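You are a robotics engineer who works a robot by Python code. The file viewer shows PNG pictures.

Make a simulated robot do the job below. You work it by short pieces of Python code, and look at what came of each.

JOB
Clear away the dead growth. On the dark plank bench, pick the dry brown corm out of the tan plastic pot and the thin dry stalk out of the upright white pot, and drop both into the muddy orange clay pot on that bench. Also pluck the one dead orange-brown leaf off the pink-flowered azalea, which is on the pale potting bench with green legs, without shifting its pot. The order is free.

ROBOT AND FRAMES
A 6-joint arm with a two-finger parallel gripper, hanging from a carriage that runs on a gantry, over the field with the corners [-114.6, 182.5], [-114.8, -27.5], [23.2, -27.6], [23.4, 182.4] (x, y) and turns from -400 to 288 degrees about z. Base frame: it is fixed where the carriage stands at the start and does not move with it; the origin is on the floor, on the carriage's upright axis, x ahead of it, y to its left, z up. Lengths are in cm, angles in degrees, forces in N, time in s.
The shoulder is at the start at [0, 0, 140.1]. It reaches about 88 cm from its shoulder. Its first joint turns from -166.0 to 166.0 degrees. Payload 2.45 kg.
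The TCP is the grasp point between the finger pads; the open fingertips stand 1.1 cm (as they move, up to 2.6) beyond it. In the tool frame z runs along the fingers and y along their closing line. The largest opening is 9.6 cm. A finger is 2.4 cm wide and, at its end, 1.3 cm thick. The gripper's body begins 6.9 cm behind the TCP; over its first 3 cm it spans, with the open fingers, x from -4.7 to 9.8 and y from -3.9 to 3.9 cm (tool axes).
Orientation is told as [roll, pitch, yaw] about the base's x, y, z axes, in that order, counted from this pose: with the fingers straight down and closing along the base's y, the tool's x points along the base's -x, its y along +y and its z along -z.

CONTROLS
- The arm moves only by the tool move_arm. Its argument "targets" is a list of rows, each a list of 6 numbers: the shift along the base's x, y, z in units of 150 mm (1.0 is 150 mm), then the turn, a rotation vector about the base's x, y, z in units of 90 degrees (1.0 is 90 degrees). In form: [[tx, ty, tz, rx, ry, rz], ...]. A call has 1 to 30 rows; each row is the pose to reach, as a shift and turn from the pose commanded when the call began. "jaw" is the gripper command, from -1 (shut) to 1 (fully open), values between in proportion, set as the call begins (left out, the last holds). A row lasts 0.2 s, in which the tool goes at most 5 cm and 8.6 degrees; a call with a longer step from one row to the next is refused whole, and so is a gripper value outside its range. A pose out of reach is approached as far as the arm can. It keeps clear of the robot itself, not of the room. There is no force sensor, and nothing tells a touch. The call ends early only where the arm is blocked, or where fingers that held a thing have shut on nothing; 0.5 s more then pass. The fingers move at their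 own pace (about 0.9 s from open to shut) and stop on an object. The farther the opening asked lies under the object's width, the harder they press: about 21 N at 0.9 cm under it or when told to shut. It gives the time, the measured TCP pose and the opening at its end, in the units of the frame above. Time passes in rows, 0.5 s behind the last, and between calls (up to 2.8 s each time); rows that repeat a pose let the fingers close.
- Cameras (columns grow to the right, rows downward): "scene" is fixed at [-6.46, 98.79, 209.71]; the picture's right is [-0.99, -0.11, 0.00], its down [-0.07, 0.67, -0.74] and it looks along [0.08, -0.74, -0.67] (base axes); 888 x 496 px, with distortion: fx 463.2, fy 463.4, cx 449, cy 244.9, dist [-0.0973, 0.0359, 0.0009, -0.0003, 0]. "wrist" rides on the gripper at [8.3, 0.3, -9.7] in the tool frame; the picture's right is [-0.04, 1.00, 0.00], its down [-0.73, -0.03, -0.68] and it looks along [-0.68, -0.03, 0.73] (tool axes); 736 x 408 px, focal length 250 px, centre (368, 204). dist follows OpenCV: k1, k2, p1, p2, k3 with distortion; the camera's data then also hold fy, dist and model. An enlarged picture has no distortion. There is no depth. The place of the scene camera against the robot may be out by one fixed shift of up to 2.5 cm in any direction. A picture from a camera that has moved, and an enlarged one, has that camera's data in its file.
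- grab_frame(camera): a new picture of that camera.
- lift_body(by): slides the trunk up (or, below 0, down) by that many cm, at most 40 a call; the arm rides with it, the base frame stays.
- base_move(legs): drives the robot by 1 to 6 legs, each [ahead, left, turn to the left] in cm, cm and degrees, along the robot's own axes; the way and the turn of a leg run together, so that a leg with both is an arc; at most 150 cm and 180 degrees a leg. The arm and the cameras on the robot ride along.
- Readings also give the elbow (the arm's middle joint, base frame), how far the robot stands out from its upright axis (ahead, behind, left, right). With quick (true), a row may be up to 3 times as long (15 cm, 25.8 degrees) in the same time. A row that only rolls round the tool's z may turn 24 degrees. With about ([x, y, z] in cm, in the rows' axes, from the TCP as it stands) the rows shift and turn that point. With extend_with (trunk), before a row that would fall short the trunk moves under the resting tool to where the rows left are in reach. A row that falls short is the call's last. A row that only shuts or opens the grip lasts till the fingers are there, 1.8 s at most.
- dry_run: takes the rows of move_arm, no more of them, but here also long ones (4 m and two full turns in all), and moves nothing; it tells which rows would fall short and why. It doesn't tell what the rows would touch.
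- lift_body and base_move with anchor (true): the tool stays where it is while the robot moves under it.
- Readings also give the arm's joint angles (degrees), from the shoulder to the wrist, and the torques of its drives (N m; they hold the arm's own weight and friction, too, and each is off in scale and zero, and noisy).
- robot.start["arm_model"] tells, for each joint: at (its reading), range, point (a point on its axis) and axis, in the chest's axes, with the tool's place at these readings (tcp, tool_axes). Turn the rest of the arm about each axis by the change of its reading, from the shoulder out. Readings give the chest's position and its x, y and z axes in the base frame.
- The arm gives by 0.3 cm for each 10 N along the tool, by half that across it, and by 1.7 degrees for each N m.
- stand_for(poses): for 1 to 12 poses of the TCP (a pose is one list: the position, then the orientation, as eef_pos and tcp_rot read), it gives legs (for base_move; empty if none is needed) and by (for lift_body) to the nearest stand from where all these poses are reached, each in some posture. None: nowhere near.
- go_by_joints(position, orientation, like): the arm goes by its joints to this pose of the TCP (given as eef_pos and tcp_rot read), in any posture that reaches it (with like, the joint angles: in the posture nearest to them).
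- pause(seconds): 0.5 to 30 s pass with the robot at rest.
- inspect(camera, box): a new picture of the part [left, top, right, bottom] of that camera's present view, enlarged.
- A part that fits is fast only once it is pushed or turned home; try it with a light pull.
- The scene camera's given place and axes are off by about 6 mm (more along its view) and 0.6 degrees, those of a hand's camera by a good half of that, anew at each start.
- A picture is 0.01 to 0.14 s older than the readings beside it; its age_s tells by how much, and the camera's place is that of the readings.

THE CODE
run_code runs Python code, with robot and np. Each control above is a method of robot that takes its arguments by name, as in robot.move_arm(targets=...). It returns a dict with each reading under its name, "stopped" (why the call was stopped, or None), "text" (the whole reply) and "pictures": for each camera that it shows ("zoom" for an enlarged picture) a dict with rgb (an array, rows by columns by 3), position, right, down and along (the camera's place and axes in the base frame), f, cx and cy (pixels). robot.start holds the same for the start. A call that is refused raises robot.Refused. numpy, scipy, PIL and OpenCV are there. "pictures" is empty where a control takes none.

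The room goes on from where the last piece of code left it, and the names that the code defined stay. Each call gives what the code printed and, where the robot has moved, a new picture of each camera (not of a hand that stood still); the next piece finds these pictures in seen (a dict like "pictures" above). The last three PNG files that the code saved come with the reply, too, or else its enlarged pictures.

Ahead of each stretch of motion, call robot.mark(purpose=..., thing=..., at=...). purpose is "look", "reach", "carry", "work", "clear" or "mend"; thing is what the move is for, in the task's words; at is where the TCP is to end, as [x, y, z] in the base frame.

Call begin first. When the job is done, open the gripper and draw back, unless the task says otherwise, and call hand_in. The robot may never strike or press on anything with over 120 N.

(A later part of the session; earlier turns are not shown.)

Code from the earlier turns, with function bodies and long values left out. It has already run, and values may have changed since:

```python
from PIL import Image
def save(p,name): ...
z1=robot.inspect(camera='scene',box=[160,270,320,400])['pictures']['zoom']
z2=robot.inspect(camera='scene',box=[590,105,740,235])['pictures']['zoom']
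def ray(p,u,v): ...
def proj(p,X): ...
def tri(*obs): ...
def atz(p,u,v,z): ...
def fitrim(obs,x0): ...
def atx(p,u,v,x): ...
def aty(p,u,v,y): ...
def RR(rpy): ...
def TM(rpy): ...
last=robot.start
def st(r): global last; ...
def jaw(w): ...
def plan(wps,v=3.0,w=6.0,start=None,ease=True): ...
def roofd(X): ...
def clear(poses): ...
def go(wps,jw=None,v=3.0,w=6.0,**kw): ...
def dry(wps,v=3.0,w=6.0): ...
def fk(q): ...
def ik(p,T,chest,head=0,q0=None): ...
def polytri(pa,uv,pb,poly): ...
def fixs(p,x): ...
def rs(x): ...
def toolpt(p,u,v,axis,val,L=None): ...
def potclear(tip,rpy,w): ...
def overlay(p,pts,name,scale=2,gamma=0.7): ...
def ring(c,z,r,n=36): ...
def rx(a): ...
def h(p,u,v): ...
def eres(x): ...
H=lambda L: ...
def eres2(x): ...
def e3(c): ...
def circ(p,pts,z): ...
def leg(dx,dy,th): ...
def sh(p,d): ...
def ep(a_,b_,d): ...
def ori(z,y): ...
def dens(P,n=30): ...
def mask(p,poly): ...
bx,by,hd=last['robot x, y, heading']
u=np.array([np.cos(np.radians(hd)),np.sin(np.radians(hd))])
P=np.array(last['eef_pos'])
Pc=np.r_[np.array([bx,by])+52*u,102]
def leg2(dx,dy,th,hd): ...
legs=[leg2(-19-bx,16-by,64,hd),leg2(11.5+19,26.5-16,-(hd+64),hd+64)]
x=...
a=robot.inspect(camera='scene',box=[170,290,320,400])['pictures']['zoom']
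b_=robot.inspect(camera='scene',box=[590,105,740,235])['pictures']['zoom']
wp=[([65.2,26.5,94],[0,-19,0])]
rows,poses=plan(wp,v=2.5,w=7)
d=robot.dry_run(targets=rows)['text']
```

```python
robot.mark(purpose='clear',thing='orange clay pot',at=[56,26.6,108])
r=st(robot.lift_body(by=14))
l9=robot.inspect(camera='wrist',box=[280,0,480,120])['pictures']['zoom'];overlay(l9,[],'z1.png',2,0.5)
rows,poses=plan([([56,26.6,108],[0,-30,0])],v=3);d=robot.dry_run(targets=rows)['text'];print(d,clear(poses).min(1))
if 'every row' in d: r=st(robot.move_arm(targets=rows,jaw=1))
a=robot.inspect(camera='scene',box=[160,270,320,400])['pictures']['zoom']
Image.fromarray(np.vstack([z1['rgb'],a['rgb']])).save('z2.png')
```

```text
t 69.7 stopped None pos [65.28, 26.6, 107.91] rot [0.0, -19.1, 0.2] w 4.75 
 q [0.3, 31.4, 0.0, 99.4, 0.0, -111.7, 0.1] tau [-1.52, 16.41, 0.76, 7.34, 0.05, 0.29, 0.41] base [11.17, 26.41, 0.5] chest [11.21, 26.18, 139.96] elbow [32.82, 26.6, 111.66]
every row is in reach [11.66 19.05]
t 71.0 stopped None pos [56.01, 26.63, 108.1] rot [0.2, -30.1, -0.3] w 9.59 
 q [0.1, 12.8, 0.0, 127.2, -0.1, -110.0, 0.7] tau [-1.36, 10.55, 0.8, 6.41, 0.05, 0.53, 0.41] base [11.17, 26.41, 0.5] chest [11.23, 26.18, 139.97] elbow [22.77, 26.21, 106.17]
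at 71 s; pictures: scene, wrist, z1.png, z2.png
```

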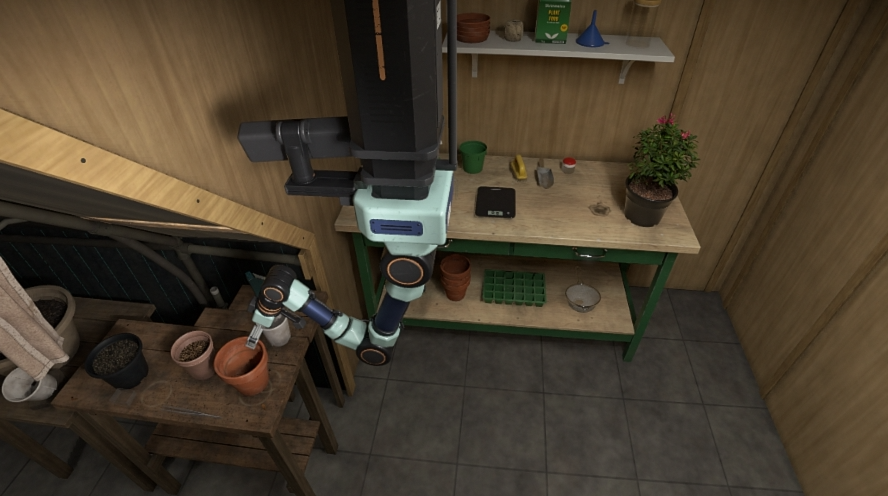

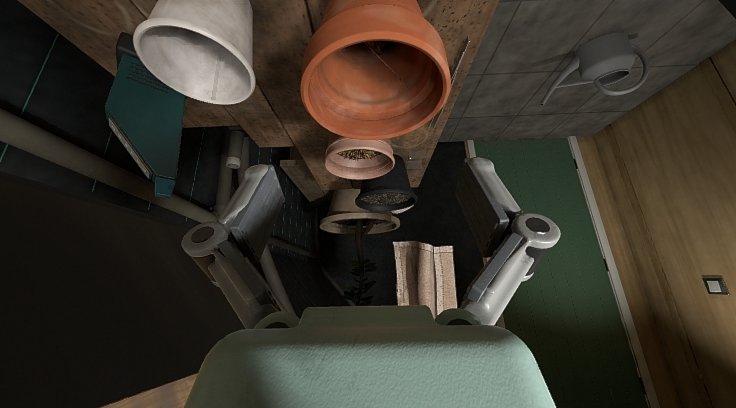

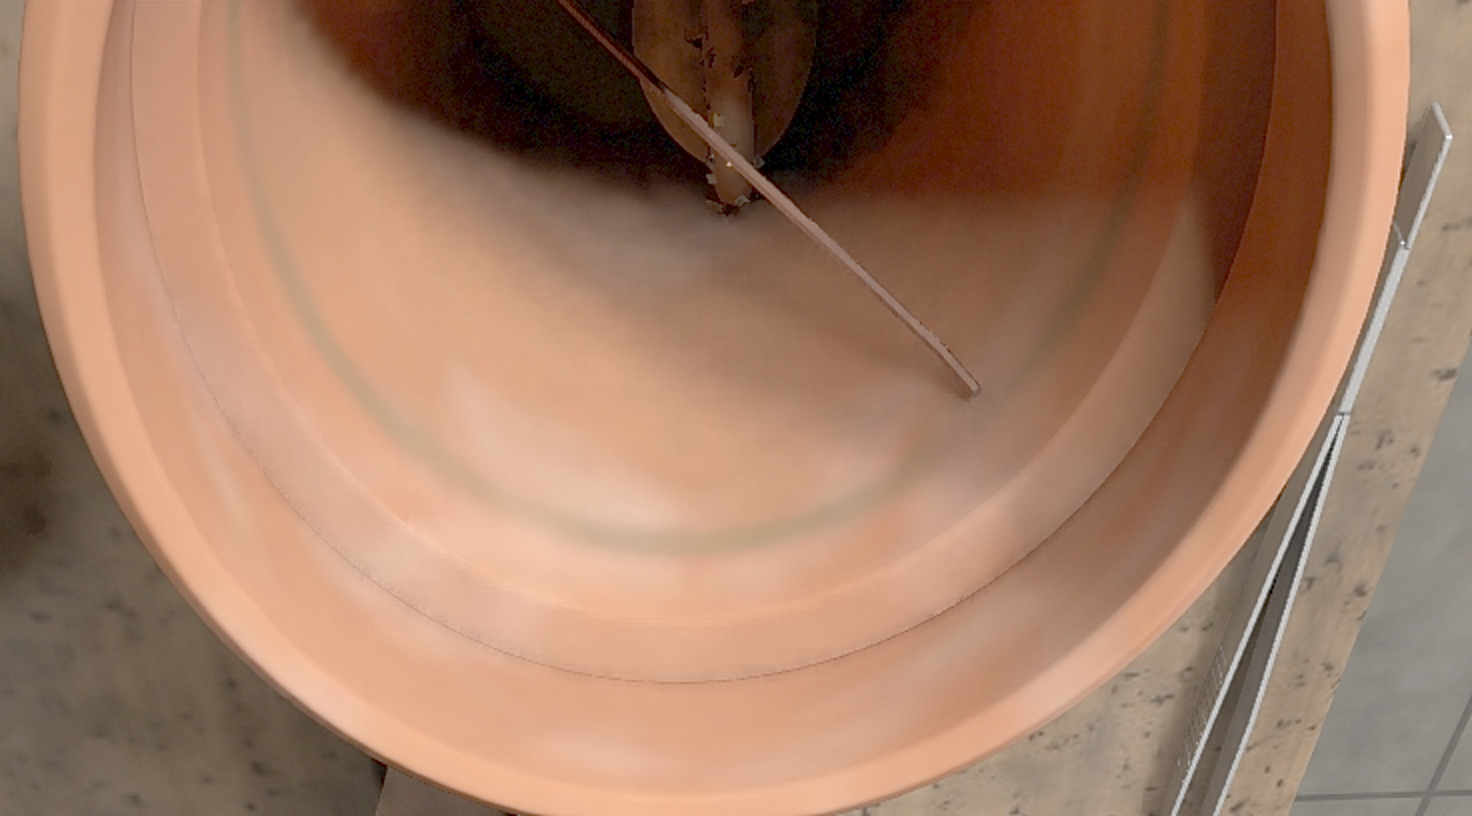

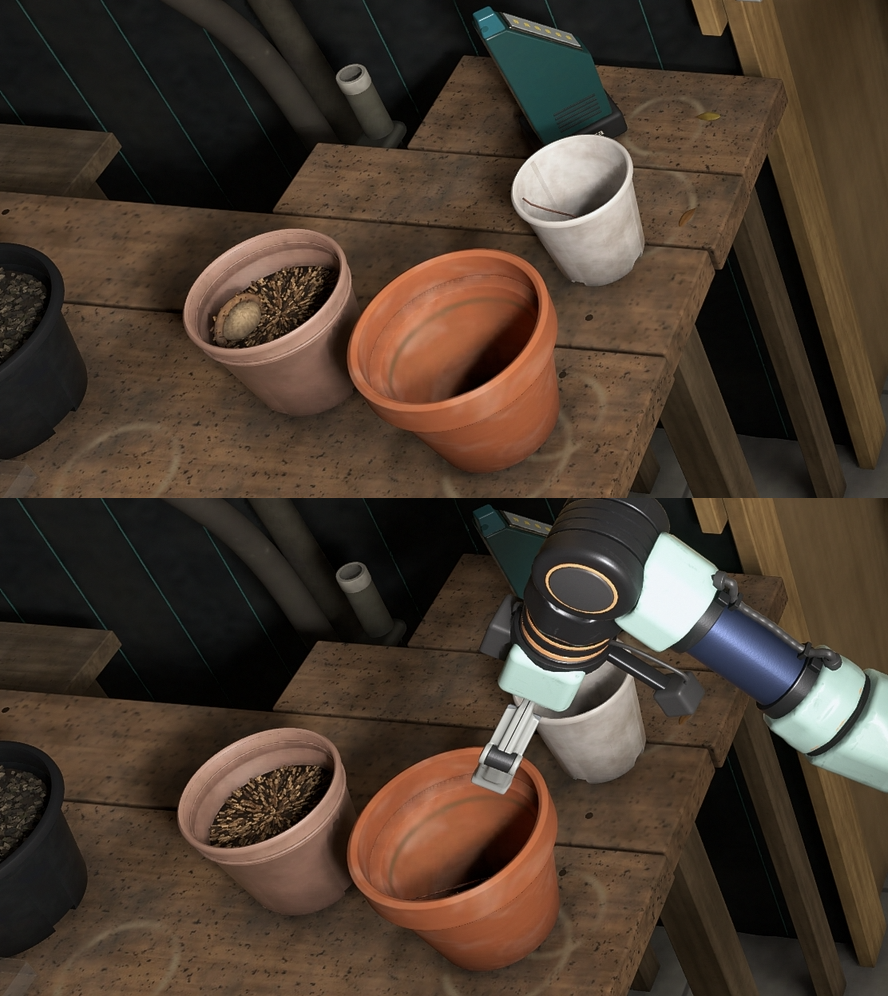

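Request:
hand_in()

```text
Handed in.
```

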